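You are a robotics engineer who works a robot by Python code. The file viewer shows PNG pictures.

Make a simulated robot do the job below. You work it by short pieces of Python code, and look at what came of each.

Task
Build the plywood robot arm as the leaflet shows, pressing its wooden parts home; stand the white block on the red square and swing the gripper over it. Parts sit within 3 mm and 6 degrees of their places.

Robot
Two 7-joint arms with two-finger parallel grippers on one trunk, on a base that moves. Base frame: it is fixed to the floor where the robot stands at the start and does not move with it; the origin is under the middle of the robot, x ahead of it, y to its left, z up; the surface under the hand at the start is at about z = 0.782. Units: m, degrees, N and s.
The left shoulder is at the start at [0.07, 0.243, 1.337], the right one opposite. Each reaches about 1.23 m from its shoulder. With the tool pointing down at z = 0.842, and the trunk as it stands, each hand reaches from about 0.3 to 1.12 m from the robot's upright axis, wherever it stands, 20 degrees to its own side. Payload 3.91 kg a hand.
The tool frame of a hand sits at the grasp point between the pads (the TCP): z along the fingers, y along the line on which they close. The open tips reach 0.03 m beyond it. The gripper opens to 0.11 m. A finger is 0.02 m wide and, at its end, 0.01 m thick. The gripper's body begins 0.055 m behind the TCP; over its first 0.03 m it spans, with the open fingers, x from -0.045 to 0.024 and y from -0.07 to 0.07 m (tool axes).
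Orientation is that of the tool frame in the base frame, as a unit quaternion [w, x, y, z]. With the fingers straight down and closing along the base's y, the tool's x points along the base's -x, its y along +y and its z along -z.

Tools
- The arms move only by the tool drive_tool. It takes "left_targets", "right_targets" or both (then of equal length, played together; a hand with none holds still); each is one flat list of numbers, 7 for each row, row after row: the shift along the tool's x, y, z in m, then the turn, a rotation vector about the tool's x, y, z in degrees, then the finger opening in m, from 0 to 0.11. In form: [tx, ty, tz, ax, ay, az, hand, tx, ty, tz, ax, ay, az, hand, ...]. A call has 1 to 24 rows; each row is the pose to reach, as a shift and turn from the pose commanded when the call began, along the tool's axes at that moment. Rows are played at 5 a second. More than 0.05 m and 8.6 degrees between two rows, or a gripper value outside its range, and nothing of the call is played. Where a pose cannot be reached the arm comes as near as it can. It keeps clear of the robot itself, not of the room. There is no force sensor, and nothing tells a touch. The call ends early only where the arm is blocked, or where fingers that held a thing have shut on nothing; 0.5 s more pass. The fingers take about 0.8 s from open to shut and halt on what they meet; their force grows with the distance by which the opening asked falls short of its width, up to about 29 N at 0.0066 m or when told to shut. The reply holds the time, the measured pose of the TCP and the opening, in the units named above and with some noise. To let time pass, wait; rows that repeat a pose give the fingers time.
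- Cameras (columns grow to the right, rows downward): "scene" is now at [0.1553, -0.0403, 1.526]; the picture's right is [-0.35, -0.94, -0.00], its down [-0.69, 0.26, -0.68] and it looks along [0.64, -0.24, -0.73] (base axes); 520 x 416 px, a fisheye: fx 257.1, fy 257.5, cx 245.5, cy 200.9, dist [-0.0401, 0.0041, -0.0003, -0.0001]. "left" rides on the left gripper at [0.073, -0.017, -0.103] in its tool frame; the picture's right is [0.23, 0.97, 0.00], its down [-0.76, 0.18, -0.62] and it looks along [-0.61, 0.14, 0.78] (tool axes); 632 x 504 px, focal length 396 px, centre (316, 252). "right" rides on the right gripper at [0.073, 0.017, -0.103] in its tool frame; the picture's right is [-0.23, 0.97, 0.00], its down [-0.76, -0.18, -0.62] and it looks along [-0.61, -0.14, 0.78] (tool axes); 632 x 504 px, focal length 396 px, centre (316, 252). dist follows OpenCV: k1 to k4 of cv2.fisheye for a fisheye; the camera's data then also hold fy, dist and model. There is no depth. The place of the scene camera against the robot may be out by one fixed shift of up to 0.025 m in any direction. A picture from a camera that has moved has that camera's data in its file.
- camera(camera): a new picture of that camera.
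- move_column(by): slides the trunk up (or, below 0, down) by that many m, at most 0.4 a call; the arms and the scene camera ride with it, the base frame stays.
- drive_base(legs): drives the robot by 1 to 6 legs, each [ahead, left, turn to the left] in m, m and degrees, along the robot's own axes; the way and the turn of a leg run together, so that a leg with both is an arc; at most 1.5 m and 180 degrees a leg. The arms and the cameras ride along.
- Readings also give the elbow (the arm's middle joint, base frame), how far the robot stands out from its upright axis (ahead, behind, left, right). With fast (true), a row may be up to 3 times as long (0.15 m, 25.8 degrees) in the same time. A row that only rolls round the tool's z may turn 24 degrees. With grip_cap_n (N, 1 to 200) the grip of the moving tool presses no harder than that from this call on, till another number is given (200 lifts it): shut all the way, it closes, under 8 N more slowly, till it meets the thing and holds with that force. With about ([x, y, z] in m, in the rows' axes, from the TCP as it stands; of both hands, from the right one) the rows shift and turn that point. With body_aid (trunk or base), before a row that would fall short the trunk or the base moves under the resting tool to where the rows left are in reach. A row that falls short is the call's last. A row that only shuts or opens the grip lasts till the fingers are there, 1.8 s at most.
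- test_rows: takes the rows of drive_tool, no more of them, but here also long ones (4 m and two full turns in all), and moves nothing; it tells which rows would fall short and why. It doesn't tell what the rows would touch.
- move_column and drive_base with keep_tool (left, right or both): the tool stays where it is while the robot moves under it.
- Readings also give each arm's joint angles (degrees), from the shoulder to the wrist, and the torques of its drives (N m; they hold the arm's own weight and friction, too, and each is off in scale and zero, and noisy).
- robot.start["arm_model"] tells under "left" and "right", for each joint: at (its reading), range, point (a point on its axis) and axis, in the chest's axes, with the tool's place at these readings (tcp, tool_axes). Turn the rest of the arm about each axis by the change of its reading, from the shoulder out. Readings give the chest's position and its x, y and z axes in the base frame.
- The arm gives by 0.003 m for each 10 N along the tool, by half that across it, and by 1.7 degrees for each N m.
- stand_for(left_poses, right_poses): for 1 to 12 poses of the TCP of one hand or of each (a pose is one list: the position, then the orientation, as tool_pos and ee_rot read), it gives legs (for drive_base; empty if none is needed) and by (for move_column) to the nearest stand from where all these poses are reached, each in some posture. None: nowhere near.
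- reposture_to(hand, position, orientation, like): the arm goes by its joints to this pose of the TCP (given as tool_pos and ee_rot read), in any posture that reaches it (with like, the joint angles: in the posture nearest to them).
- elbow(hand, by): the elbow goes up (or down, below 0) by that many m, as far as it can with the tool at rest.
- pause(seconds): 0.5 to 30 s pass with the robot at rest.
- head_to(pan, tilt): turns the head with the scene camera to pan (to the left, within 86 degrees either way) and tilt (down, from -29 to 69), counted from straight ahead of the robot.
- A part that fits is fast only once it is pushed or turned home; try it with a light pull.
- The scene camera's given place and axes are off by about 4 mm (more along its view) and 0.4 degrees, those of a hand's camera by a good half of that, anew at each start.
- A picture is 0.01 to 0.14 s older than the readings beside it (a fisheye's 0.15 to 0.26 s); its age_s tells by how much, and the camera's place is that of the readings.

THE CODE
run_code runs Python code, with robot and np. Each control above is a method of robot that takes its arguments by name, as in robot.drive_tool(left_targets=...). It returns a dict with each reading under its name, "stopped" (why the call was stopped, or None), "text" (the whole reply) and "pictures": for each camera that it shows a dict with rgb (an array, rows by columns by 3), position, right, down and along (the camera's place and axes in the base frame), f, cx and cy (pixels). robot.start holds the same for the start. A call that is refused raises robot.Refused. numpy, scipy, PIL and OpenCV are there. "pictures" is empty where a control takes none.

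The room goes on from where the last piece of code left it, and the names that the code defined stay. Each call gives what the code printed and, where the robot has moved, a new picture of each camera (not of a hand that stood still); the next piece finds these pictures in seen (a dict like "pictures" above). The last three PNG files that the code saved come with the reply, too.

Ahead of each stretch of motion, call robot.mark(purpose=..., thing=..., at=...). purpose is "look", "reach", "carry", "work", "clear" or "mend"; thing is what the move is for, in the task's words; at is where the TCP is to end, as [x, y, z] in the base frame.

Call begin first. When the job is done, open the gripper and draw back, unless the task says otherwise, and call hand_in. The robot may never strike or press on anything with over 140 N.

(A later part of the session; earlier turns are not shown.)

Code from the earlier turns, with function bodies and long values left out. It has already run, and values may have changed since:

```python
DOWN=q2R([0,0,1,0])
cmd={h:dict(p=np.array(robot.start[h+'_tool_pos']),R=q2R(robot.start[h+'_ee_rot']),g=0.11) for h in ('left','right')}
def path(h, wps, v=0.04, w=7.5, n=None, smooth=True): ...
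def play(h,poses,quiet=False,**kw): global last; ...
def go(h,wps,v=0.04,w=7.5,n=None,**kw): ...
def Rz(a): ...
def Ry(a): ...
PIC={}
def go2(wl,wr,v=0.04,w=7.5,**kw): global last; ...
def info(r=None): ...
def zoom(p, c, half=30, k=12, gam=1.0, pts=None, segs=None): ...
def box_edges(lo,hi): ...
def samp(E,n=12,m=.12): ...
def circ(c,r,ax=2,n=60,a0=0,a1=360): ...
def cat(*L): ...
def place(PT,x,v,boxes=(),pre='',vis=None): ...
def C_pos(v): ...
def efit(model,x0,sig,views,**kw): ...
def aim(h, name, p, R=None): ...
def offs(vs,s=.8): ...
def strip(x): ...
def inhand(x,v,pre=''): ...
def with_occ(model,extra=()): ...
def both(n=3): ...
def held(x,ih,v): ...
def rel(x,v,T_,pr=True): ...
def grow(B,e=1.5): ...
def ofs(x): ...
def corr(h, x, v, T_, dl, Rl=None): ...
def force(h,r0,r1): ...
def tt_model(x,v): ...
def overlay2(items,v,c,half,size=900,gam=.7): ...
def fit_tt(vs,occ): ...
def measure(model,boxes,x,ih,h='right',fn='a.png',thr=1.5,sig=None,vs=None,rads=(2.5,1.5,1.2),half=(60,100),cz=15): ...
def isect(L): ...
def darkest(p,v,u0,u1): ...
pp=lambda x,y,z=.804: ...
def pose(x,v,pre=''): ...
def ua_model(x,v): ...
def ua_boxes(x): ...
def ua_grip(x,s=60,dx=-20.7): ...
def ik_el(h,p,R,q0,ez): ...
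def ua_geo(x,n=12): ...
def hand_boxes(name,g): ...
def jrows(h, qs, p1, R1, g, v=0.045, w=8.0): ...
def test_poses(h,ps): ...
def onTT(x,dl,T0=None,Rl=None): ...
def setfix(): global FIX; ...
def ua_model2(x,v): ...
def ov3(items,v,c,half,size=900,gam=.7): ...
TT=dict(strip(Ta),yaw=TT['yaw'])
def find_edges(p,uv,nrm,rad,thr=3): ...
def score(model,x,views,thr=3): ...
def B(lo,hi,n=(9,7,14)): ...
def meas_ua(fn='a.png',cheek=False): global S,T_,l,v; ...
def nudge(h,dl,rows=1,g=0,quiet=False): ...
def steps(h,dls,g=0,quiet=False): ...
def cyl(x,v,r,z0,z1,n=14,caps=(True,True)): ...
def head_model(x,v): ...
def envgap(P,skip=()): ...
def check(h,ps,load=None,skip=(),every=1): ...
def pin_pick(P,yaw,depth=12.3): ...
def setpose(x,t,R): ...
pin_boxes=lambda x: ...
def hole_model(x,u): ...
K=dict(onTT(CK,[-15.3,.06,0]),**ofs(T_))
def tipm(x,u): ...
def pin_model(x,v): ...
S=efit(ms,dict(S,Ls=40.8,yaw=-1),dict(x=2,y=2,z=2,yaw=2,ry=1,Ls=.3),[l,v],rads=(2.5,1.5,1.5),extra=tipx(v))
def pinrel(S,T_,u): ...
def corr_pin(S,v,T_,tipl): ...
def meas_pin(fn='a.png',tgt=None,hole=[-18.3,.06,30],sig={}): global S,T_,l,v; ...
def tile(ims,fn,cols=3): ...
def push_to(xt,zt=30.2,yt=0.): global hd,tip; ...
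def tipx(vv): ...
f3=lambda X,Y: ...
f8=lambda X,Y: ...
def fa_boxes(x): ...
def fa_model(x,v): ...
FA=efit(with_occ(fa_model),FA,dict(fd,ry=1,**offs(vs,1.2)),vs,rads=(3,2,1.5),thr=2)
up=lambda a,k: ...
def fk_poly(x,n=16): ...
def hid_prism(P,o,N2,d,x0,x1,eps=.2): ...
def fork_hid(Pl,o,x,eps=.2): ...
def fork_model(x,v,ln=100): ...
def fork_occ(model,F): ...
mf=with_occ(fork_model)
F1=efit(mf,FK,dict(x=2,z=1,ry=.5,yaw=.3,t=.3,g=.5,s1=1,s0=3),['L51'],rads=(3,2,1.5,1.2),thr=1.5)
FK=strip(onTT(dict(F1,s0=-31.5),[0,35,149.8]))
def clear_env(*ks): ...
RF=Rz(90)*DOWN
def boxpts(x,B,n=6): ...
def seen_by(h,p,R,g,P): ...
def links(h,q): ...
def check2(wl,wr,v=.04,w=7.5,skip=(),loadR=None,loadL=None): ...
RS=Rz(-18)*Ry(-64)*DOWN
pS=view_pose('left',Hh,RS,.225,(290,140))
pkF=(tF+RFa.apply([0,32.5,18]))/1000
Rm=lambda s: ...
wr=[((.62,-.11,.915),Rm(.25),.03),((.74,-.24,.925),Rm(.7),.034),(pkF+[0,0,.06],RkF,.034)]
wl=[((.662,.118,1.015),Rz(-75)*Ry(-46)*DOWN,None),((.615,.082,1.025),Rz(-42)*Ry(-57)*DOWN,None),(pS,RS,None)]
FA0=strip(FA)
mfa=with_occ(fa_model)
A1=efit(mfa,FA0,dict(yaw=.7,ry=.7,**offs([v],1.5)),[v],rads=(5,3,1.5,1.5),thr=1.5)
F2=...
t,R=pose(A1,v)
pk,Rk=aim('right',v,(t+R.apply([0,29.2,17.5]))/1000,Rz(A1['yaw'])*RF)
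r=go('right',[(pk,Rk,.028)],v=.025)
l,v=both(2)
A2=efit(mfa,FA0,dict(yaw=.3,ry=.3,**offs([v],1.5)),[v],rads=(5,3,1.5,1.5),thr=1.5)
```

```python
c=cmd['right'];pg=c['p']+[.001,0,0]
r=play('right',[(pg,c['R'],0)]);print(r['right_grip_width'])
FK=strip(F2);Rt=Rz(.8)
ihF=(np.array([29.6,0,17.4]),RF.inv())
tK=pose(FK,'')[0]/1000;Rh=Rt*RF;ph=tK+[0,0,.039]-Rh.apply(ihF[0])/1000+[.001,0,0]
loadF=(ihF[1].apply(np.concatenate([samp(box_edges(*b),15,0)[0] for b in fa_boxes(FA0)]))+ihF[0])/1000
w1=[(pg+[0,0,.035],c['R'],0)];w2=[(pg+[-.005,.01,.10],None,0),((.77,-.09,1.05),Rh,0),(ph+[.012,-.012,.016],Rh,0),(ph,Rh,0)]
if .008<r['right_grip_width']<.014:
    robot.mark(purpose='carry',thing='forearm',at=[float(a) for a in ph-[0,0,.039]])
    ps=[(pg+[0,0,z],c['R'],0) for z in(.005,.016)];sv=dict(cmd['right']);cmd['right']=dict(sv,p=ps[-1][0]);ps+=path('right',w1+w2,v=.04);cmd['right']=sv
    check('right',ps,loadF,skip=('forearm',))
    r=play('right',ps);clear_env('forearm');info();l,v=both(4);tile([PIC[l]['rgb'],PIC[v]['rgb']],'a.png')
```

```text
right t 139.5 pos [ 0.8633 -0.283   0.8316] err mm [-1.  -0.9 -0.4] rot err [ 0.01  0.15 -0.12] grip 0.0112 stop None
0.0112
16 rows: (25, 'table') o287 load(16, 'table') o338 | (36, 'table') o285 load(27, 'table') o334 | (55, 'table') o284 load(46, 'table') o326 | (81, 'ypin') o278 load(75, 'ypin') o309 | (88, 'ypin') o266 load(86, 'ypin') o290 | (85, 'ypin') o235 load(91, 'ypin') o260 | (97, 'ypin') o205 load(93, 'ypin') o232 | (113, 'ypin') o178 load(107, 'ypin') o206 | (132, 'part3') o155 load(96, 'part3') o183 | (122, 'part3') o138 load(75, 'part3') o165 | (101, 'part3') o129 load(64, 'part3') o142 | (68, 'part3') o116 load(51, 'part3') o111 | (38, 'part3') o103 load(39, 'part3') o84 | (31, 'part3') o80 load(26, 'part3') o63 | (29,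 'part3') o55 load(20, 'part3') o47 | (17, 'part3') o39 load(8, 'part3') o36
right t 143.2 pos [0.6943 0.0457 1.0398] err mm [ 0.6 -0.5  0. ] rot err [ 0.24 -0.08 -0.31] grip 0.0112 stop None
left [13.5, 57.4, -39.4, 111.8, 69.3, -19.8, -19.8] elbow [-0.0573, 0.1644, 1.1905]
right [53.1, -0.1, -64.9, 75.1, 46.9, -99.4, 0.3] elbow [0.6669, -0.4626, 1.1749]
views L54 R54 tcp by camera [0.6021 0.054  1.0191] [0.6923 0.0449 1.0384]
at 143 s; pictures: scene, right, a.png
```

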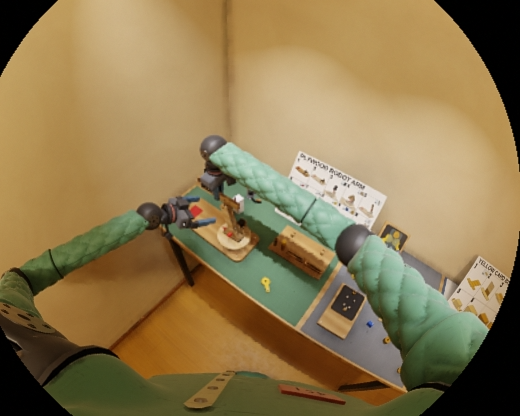

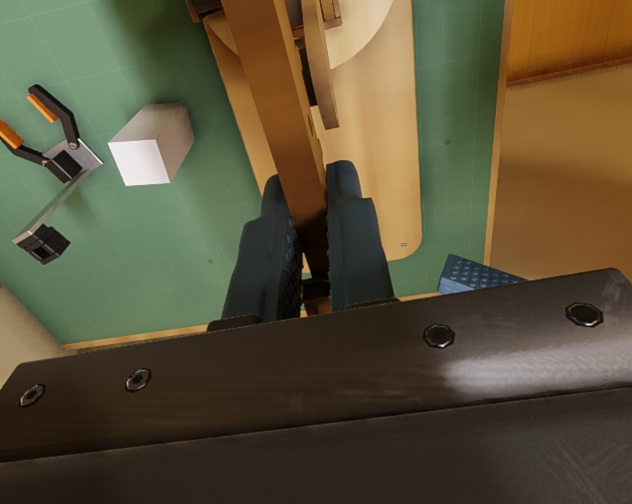

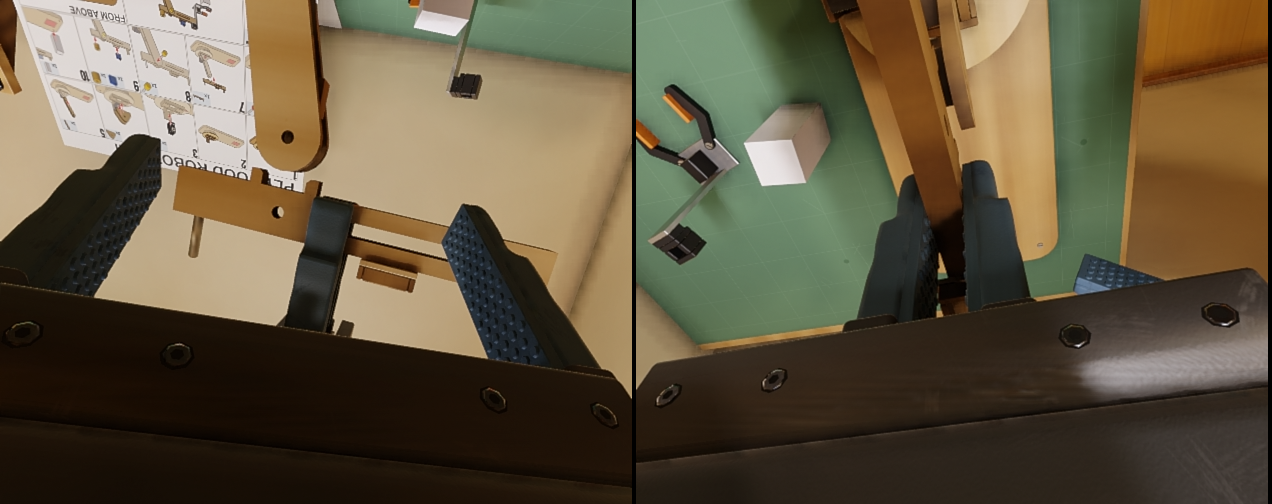

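```python
def fk_poly(x,n=16):
    ang=np.linspace(-np.radians(x['a']),np.pi-np.radians(x['a2']),n);N_=np.stack([np.cos(ang),np.sin(ang)],1)
    return np.r_[N_,[[0,-1]]],np.r_[np.full(n,x['r']),150]
def fork_model(x,v,ln=80):
    un=lambda d:(np.array([np.sin(np.radians(d)),np.cos(np.radians(d))]),np.array([np.cos(np.radians(d)),-np.sin(np.radians(d))]))
    (u,nn),(u2,n2)=un(x['a']),un(x['a2']);r=x['r'];t,R=pose(x,v);o=R.inv().apply(C_pos(v)*1000-t);out=[];vis=[]
    for f,s in((-x['t'],-1),(-x['g'],1),(x['g'],-1),(x['t'],1)):
        F=lambda q:[f,q[0],q[1]]
        P,T=cat(samp([(F(r*nn-ln*u),F(r*nn)),(F(-r*n2),F(-r*n2-ln*u2))],24,.02),circ([f,0,0],r,0,30,-x['a'],180-x['a2']));D=o-P
        out.append((P,T));vis.append((s*D[:,0]>0)|(D[:,1]*T[:,2]-D[:,2]*T[:,1]>0))
        P,T=circ([f,0,0],x['rh'],0,16);D=o-P;out.append((P,T));vis.append(s*D[:,0]>.2*np.linalg.norm(D,axis=1))
    P,T=samp(box_edges([-x['g'],-x['sb'],x['s0']],[x['g'],x['sa'],x['s1']])[:4],8,.15);out.append((P,T));vis.append(np.ones(len(P),bool))
    P,T=cat(*out);return place((P,T),x,v,vis=np.concatenate(vis)&~fork_hid(P,o,x))
mf=with_occ(fork_model)
F2=efit(mf,dict(F2,a2=15.5),dict(x=.3,y=.3,z=.3,a=.5,a2=1,r=.4,rh=.4,yaw=.3,**offs(['L52'],1.5)),['L51','L52'],rads=(2.5,1.5,1.2),thr=1.5);print(score(mf,F2,['L51','L52']));FK=strip(F2)
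def meas_fa(vs=None,fn='a.png',sig={},fsig={}):
    global S,K,l,v
    vs=vs or both(4);l,v=vs;S0_=held(FA0,ihF,v)
    SR=efit(mfa,S0_,dict(x=1,y=.5,z=.3,yaw=.3),[v],rads=(3,1.5),thr=1.5,pr=False)
    mk=with_occ(fork_model,[(*pose(SR,''),grow(fa_boxes(SR),.8))])
    K=efit(mk,dict(FK,**{'ox'+v:OV[0],'oy'+v:OV[1],'oz'+v:OV[2]}),dict(yaw=.5,**fsig,**offs(vs,1.5)),vs,rads=(6,3,1.5,1.2),thr=1.5,pr=False)
    ms=fork_occ(mfa,K);S=dict(SR,**ofs(K))
    for k in 'xyz': S[k]-=K['o'+k+v]
    S=efit(ms,S,dict(x=2,y=2,z=2,yaw=.5,rx=1,ry=.4,**sig),vs,rads=(3,1.5,1.2),thr=1.5,pr=bool(sig))
    print('fork yaw',round(K['yaw'],2),{k:round(a,2) for k,a in ofs(K).items()},'scores',score(mk,K,vs,1.5),score(ms,S,vs,1.5),'in hand',inhand(S,v)[0].round(2),(RF*inhand(S,v)[1]).as_rotvec(degrees=True).round(2));d=rel(S,v,K)[0]
    tile([ov3([(ms,S),(mk,K)],l,(285,165),75,900),ov3([(ms,S),(mk,K)],v,(295,110),110,900)],fn);return d
OV=[-1,-.5,-1]
meas_fa((l,v))
```

```text
x=693.13(0.04) y=16.70(0.27) z=983.37(0.12) a=17.89(0.14) a2=15.77(0.23) r=17.14(0.10) rh=3.37(0.10) yaw=1.07(0.13) oxL52=1.61(0.78) oyL52=-0.69(0.34) ozL52=0.65(0.15)
{'L51': (239, 0.14), 'L52': (167, 0.13)}
[0.89, 0.83]
fork yaw 1.0 {'oxL54': np.float64(2.44), 'oyL54': np.float64(-1.8), 'ozL54': np.float64(0.61), 'oxR54': np.float64(-2.09), 'oyR54': np.float64(-1.56), 'ozR54': np.float64(-1.69)} scores [0.8, 0.86] [0.74, 0.8] in hand [30.13 -0.15 16.58] [ 0.03 -0.06 -0.03]
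R54 rel mm [ 1.71 -0.34 40.06] rx ry yaw [ 0.28 -0.1  -0.52]
at 143 s; pictures: a.png
```

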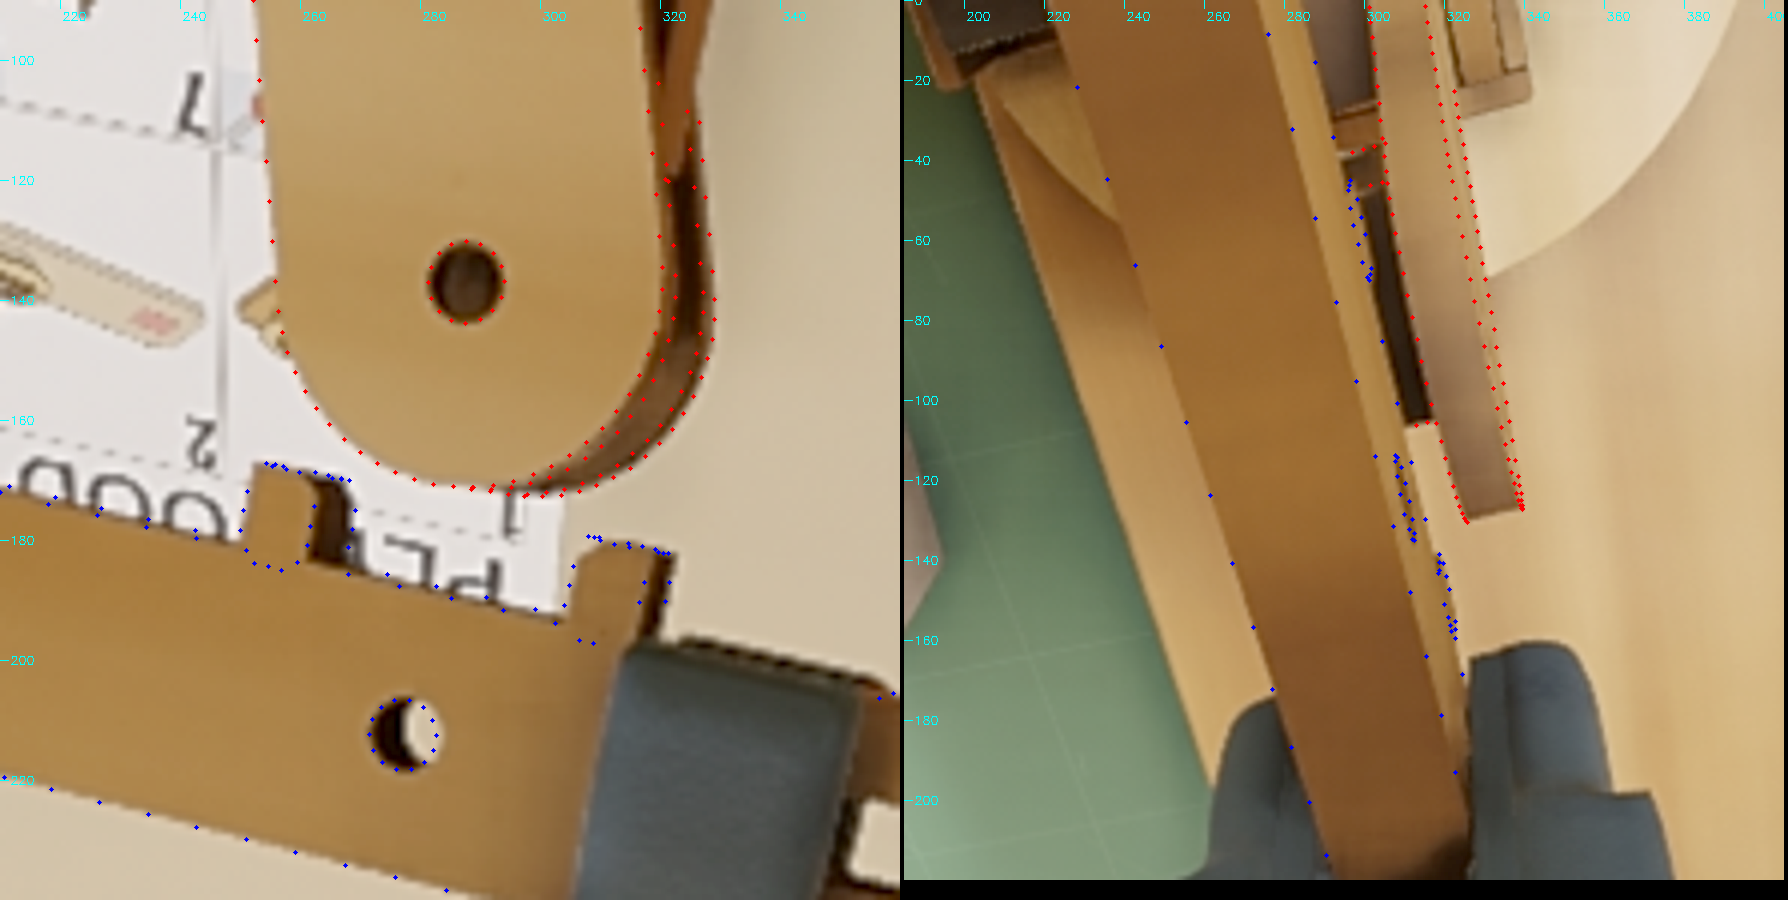

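```python
meas_fa((l,v),sig=dict(y0=1,y1=1,ky=1,sy=1,la=.5,lb=.5,lw=.5,rh=.3,zb=.3,zt=.3,zl=.4,sz=.6,kz=.5,t=.2,sr=.3))
tile([zoom(PIC[l],(285,195),45,10,.8),zoom(PIC[v],(300,60),45,10,.7)],'b.png')
```

```text
x=694.80(0.04) y=16.67(0.15) z=1023.41(0.13) yaw=0.64(0.11) rx=0.22(0.05) ry=-0.09(0.16) y0=-62.68(0.25) y1=141.91(0.38) ky=64.77(0.19) sy=-48.61(0.20) la=12.48(0.23) lb=12.51(0.22) lw=6.63(0.21) rh=3.33(0.12) zb=-13.08(0.14) zt=13.10(0.15) zl=-21.24(0.17) sz=38.58(0.26) kz=23.70(0.19) t=5.81(0.04) sr=2.92(0.10)
{'L54': (201, 0.14), 'R54': (81, 0.17)}
fork yaw 1.0 {'oxL54': np.float64(2.44), 'oyL54': np.float64(-1.8), 'ozL54': np.float64(0.61), 'oxR54': np.float64(-2.09), 'oyR54': np.float64(-1.56), 'ozR54': np.float64(-1.69)} scores [0.8, 0.86] [0.83, 0.8] in hand [29.86 -0.14 16.59] [-0.03 -0.01  0.13]
R54 rel mm [ 1.7  -0.07 40.04] rx ry yaw [ 0.22 -0.05 -0.37]
at 143 s; pictures: a.png, b.png
```

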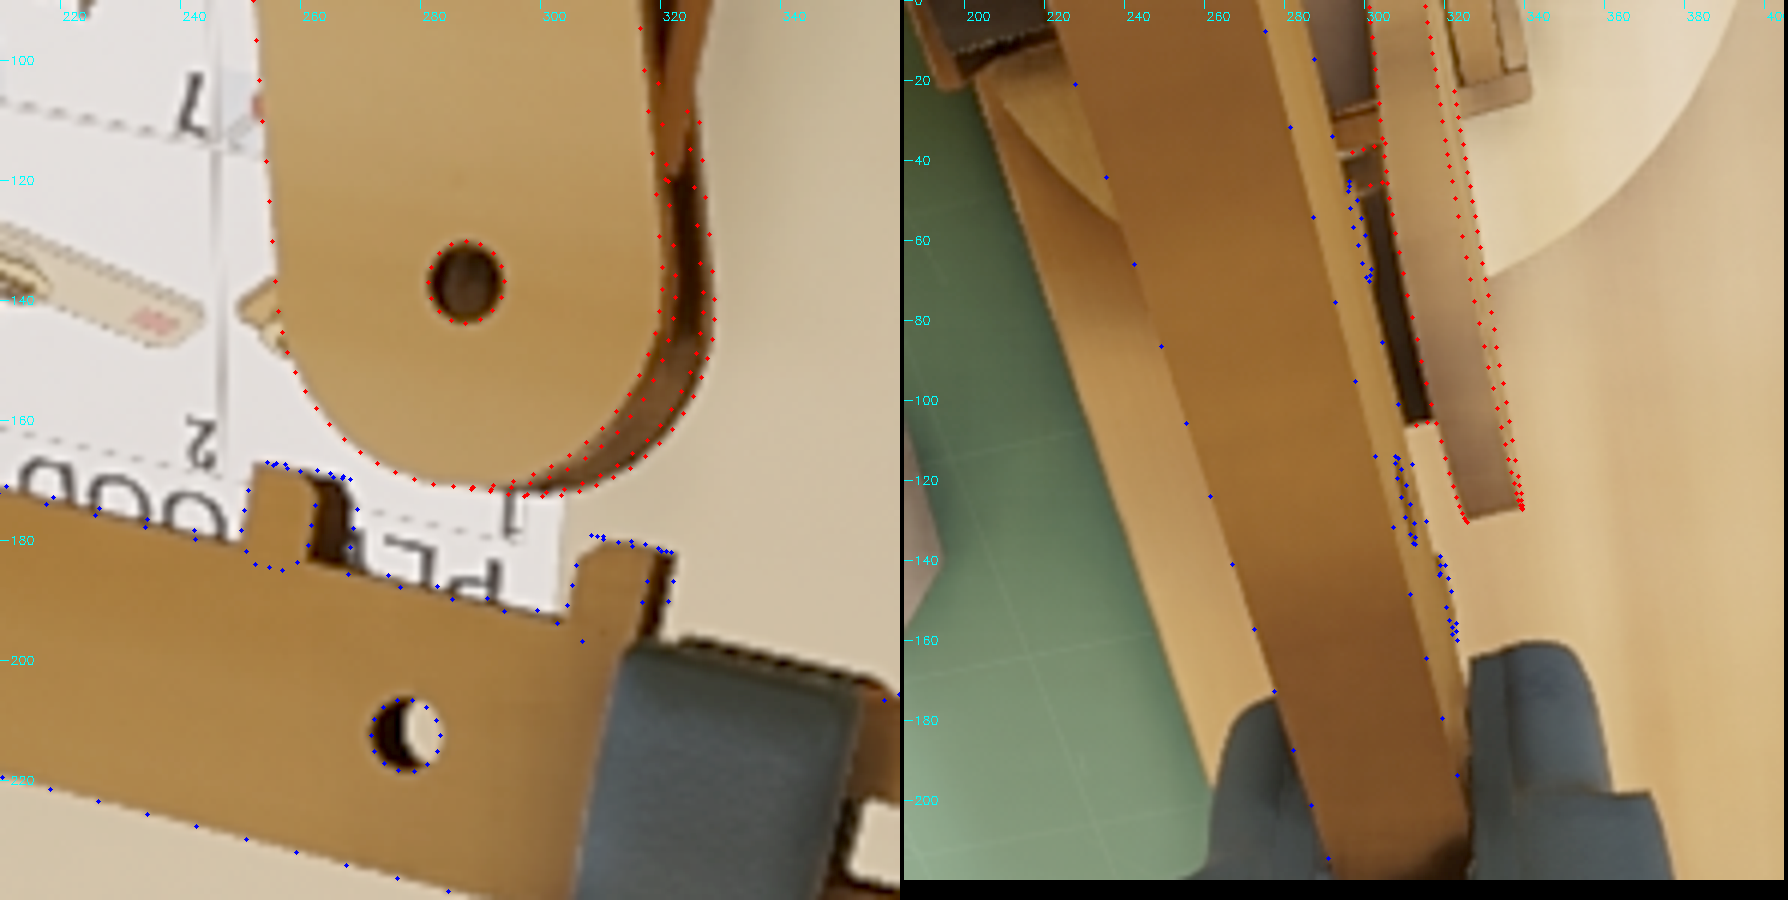

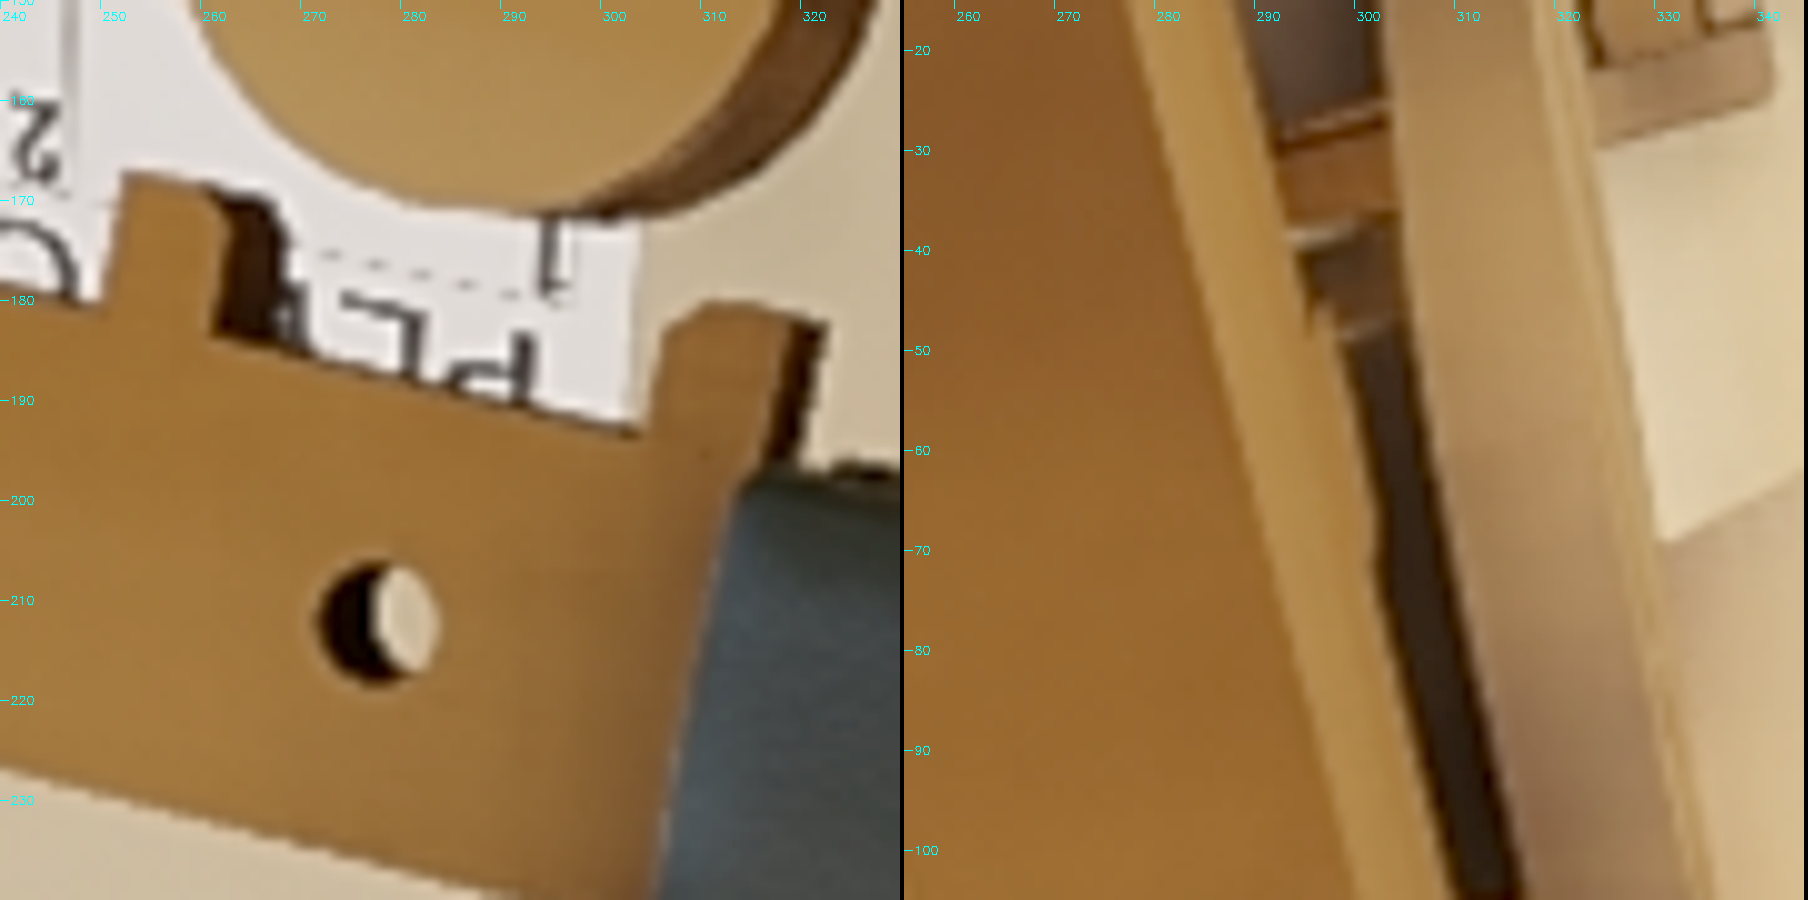

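```python
FA0=strip(S);ihF=inhand(S,v);OV=[K['o'+k+v] for k in 'xyz']
p,R=corr('right',S,v,K,[0,0,34.7]);r=go('right',[(p,R,0)],n=2);rA=r
meas_fa()
```

```text
right t 143.9 pos [0.6918 0.046  1.0335] err mm [-0.  -0.3 -0.8] rot err [ 0.3   0.04 -0.03] grip 0.0112 stop None
views L55 R55 tcp by camera [0.6019 0.0545 1.019 ] [0.6892 0.0463 1.0333]
fork yaw 0.9 {'oxL55': np.float64(2.2), 'oyL55': np.float64(-1.59), 'ozL55': np.float64(0.69), 'oxR55': np.float64(-2.29), 'oyR55': np.float64(-0.17), 'ozR55': np.float64(-0.75)} scores [0.79, 0.92] [0.79, 0.79] in hand [30.   -0.19 16.82] [-0.04 -0.03  0.1 ]
R55 rel mm [-0.85 -0.15 33.81] rx ry yaw [ 0.14 -0.06  0.23]
at 144 s; pictures: scene, right, a.png
```

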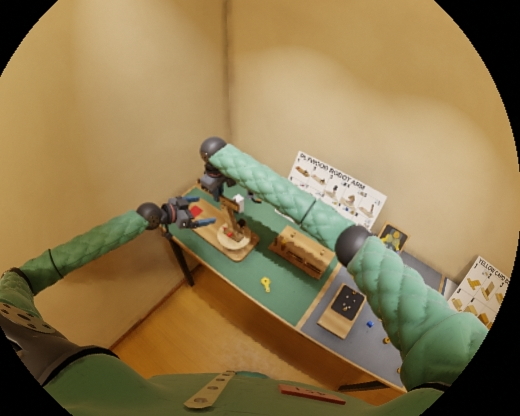

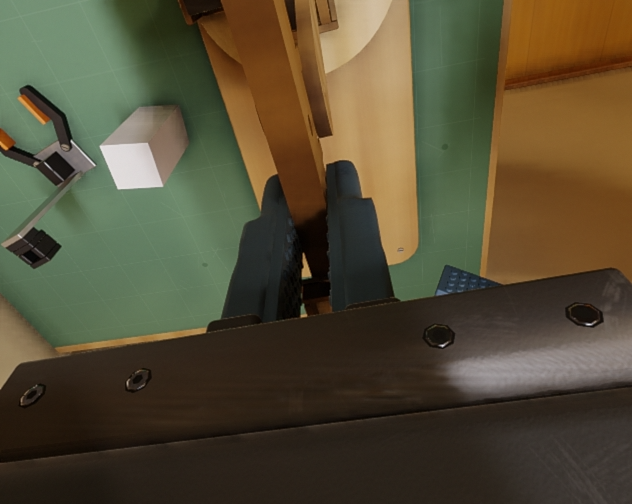

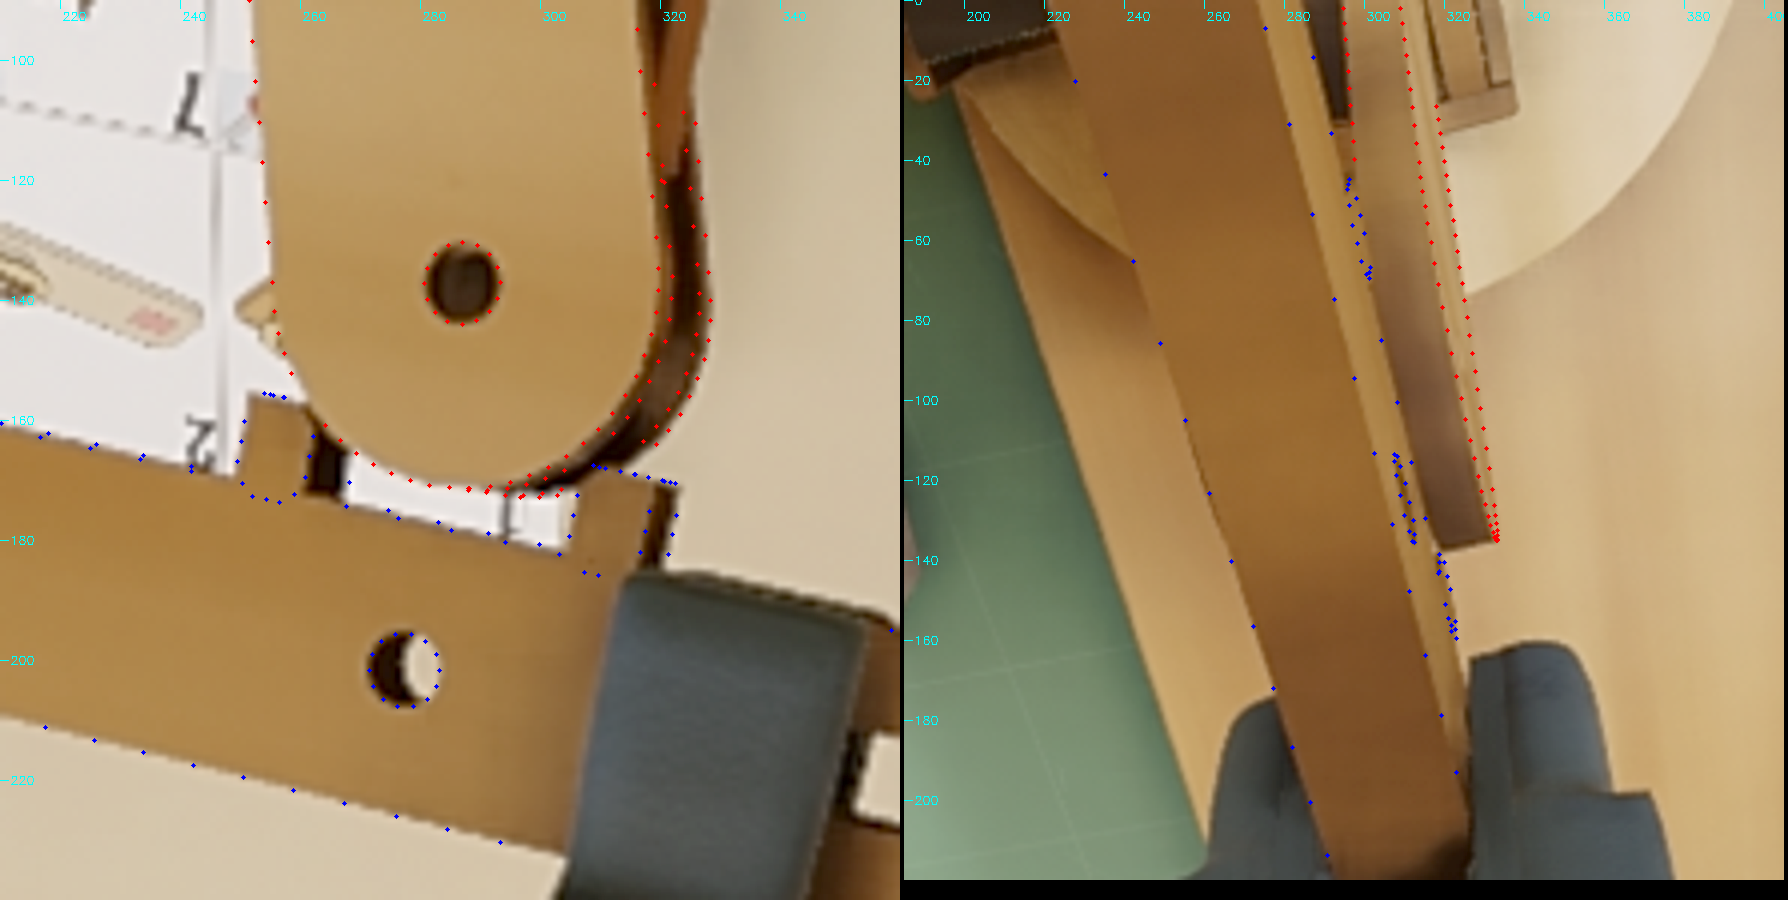

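```python
r=nudge('right',[.7,.1,-1.4]);rA=r
meas_fa()
```

```text
right t 144.4 pos [0.6923 0.0473 1.0321] err mm [-0.2  0.9 -0.8] rot err [ 0.3   0.04 -0.03] grip 0.0112 stop None
views L56 R56 tcp by camera [0.6021 0.054  1.0175] [0.69   0.0461 1.0305]
fork yaw 0.88 {'oxL56': np.float64(2.35), 'oyL56': np.float64(-2.29), 'ozL56': np.float64(-0.84), 'oxR56': np.float64(-2.7), 'oyR56': np.float64(-1.53), 'ozR56': np.float64(-2.02)} scores [0.77, 0.97] [0.82, 0.77] in hand [30.35 -0.11 16.31] [ 0.03 -0.06  0.13]
R56 rel mm [ 0.25  0.64 32.77] rx ry yaw [ 0.17 -0.13  0.2 ]
at 144 s; pictures: scene, a.png
```

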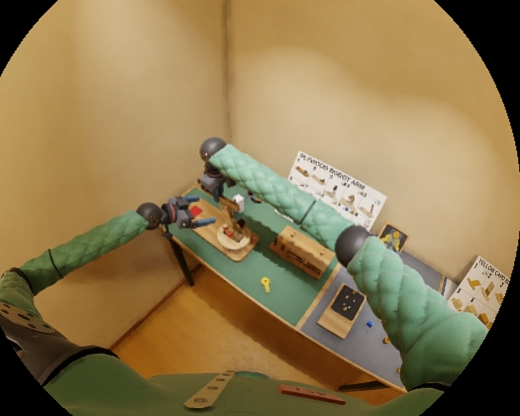

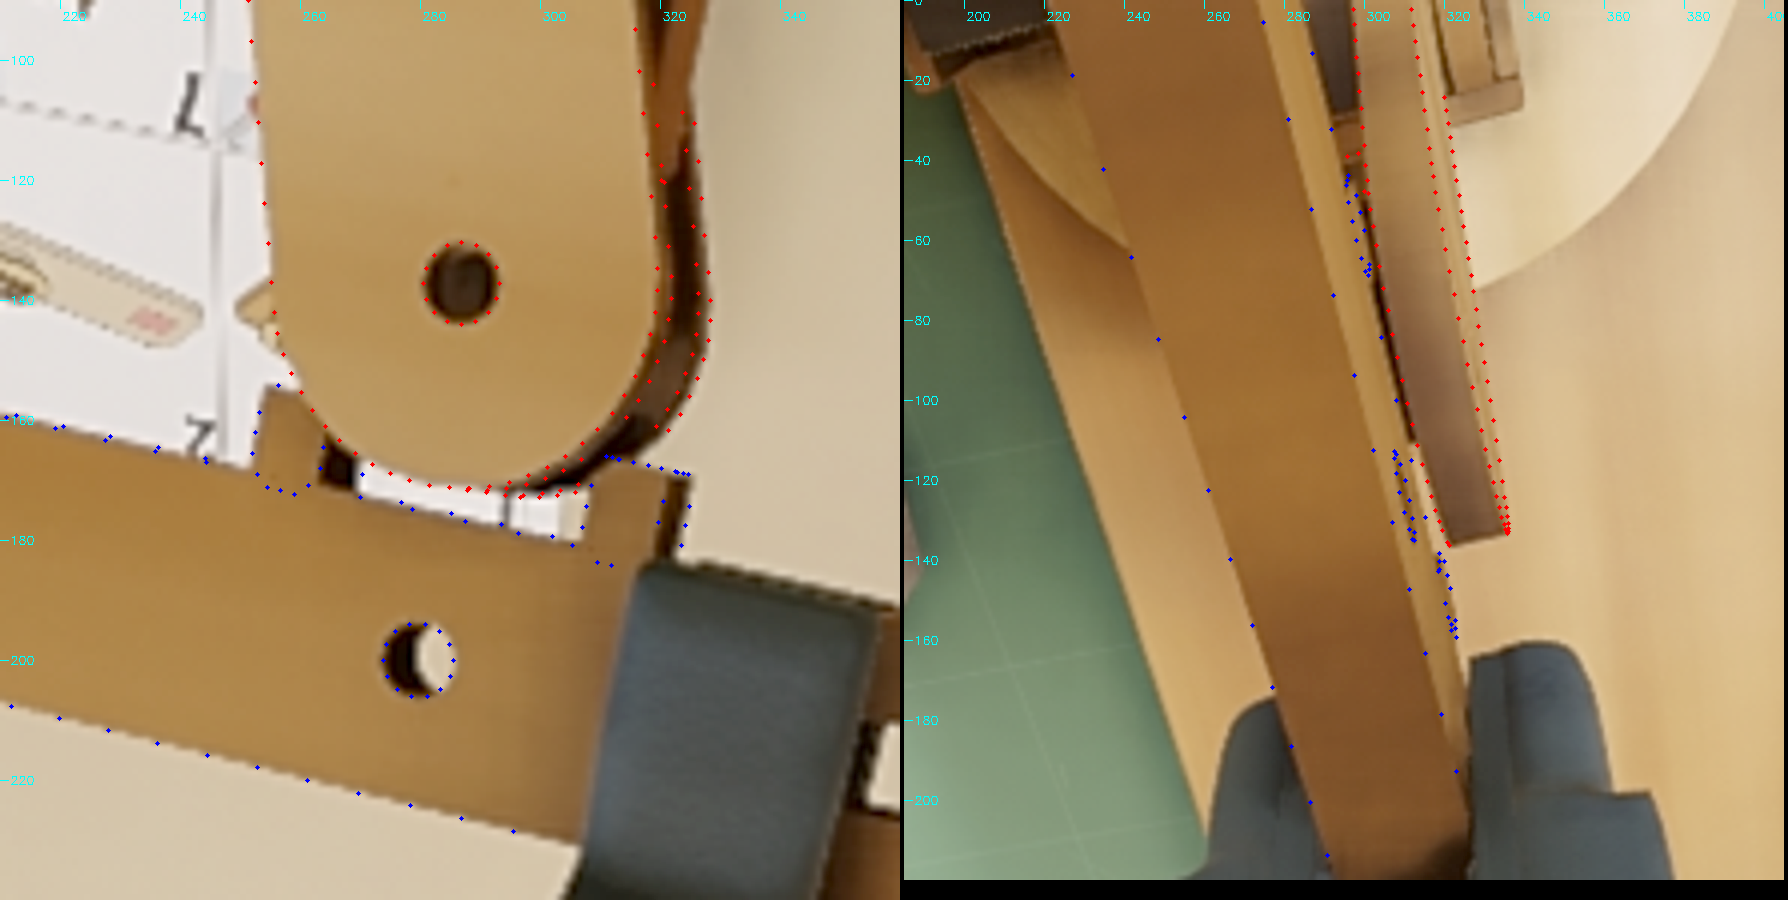

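```python
r=steps('right',[[-.15,-.2,-1.5],[-.15,-.3,-3],[-.15,-.3,-4.3]]);force('right',rA,r)
meas_fa()
```

```text
right t 145.3 pos [0.6927 0.0463 1.0287] err mm [0.3 0.2 0.1] rot err [ 0.3   0.04 -0.03] grip 0.0112 stop None
dtorque [ 0.1  -0.6  -0.62  0.18 -0.02  0.35 -0.06] push N [-0.1  1.8 -0.9]
views L57 R57 tcp by camera [0.6022 0.0539 1.0175] [0.6905 0.0446 1.0288]
fork yaw 0.96 {'oxL57': np.float64(2.37), 'oyL57': np.float64(-2.31), 'ozL57': np.float64(-0.73), 'oxR57': np.float64(-1.87), 'oyR57': np.float64(-1.85), 'ozR57': np.float64(-1.28)} scores [0.78, 0.97] [0.91, 0.65] in hand [30.   -0.29 17.7 ] [-0.04 -0.    0.01]
R57 rel mm [ 0.13 -0.19 28.92] rx ry yaw [ 0.18 -0.09  0.1 ]
at 145 s; pictures: scene, right, a.png
```

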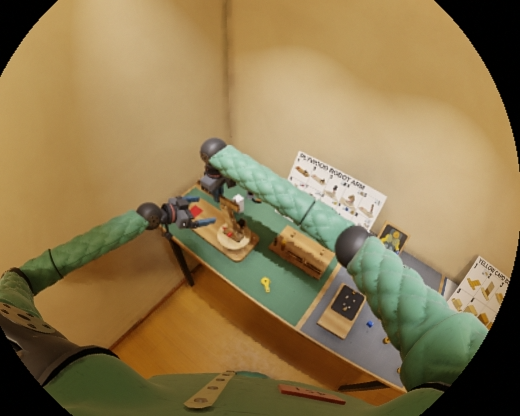

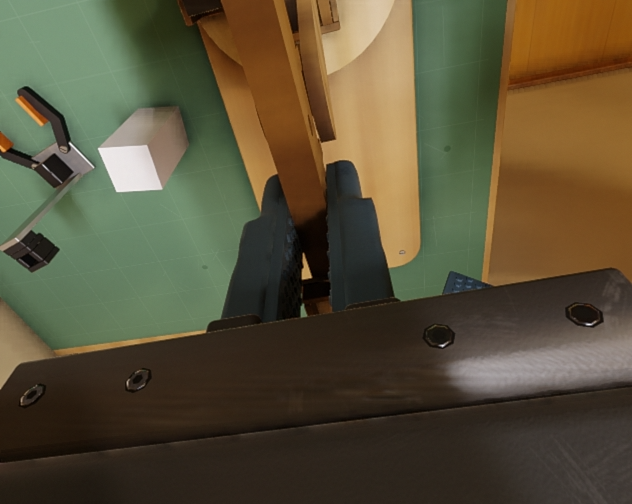

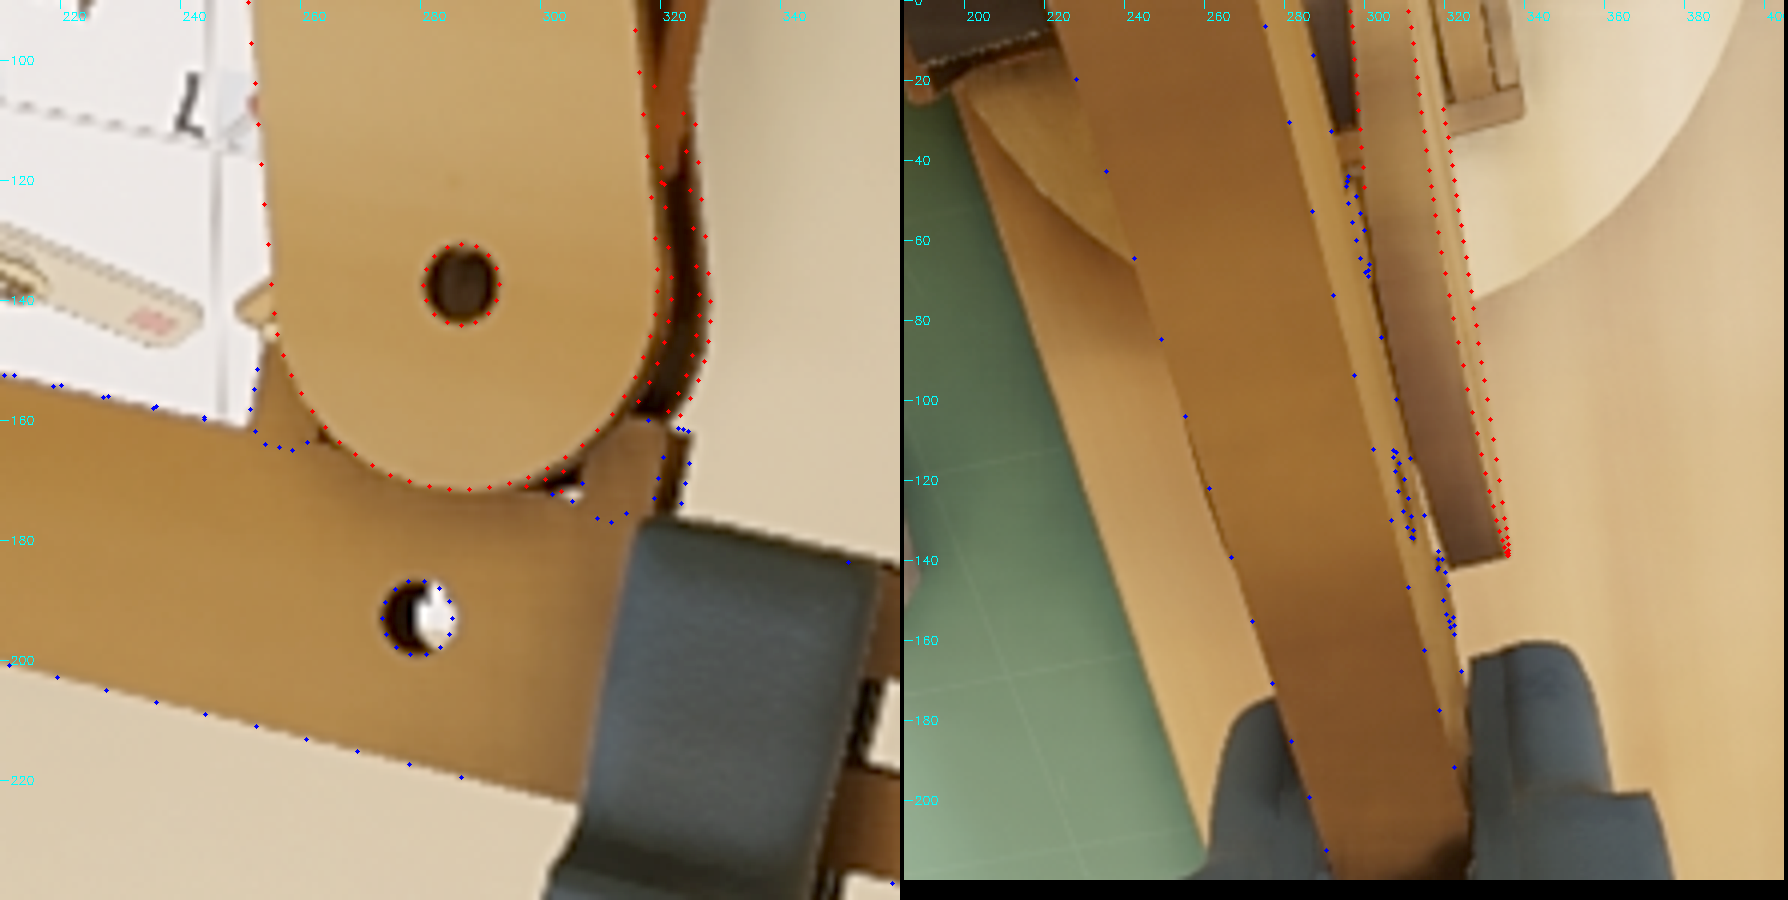

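```python
r=steps('right',[[0,0,-z] for z in(2.5,6,10,14,17,19)]);force('right',rA,r)
meas_fa()
```

```text
right t 146.9 pos [0.692  0.0466 1.0096] err mm [-0.4  0.5  0. ] rot err [ 0.22  0.12 -0.19] grip 0.0112 stop None
dtorque [-0.39 -1.15 -0.6   0.13  0.07  0.32 -0.22] push N [-0.5  1.7 -1.1]
views L58 R58 tcp by camera [0.6021 0.0538 1.0176] [0.6896 0.0442 1.0075]
fork yaw 1.06 {'oxL58': np.float64(2.22), 'oyL58': np.float64(-2.27), 'ozL58': np.float64(-0.78), 'oxR58': np.float64(-2.54), 'oyR58': np.float64(-1.91), 'ozR58': np.float64(-2.7)} scores [0.87, 0.99] [0.87, 0.72] in hand [29.93 -0.24 16.81] [ 0.09 -0.1   0.12]
R58 rel mm [-0.15 -0.52  9.98] rx ry yaw [ 0.13 -0.16  0.11]
at 147 s; pictures: scene, right, a.png
```

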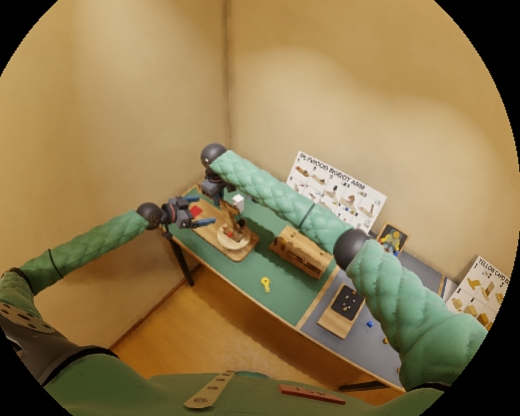

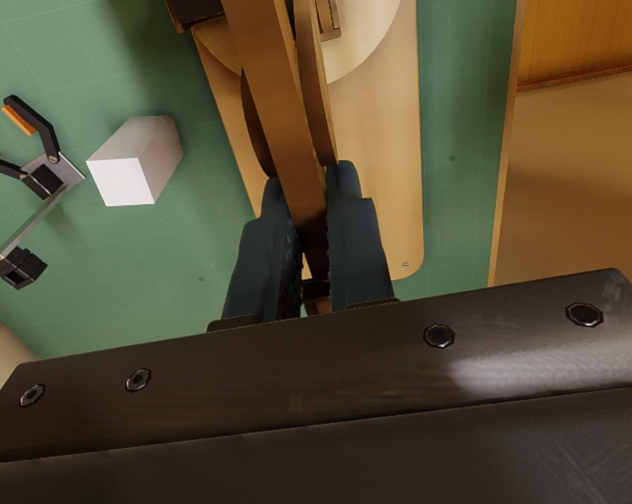

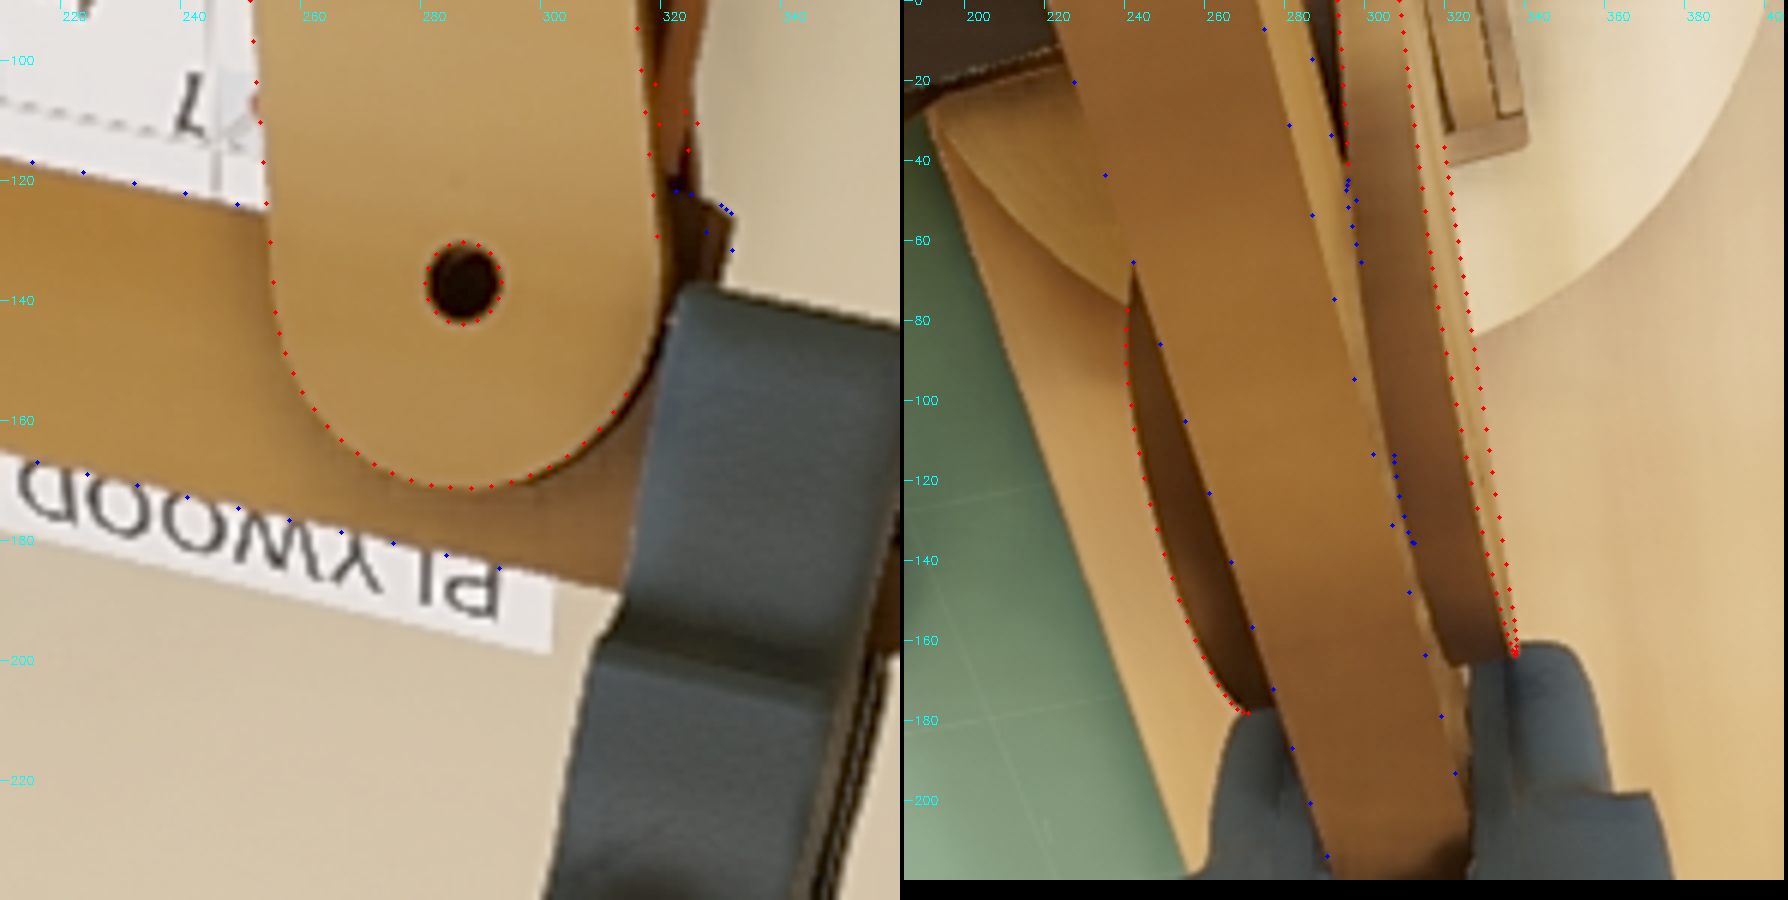

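```python
rA=r
r=steps('right',[[.1,.3,-z] for z in(2,4.5,7,9,10)]);force('right',rA,r)
meas_fa()
```

```text
right t 148.0 pos [0.6918 0.0445 1.0016] err mm [-0.7 -1.9  2. ] rot err [ 0.22  0.12 -0.19] grip 0.0112 stop None
dtorque [-4.62  1.09 -2.25 -1.84  0.01 -0.47  0.26] push N [-0.4 -2.3 -5. ]
views L59 R59 tcp by camera [0.6022 0.0539 1.0175] [0.6904 0.0457 1.0006]
fork yaw 1.04 {'oxL59': np.float64(2.32), 'oyL59': np.float64(-2.32), 'ozL59': np.float64(-0.82), 'oxR59': np.float64(-2.39), 'oyR59': np.float64(-0.74), 'ozR59': np.float64(-0.34)} scores [0.86, 0.93] [0.89, 0.72] in hand [30.08 -0.19 16.56] [ 0.09 -0.19  0.16]
R59 rel mm [ 0.35 -0.36  1.03] rx ry yaw [ 0.13 -0.08  0.14]
at 148 s; pictures: scene, right, a.png
```

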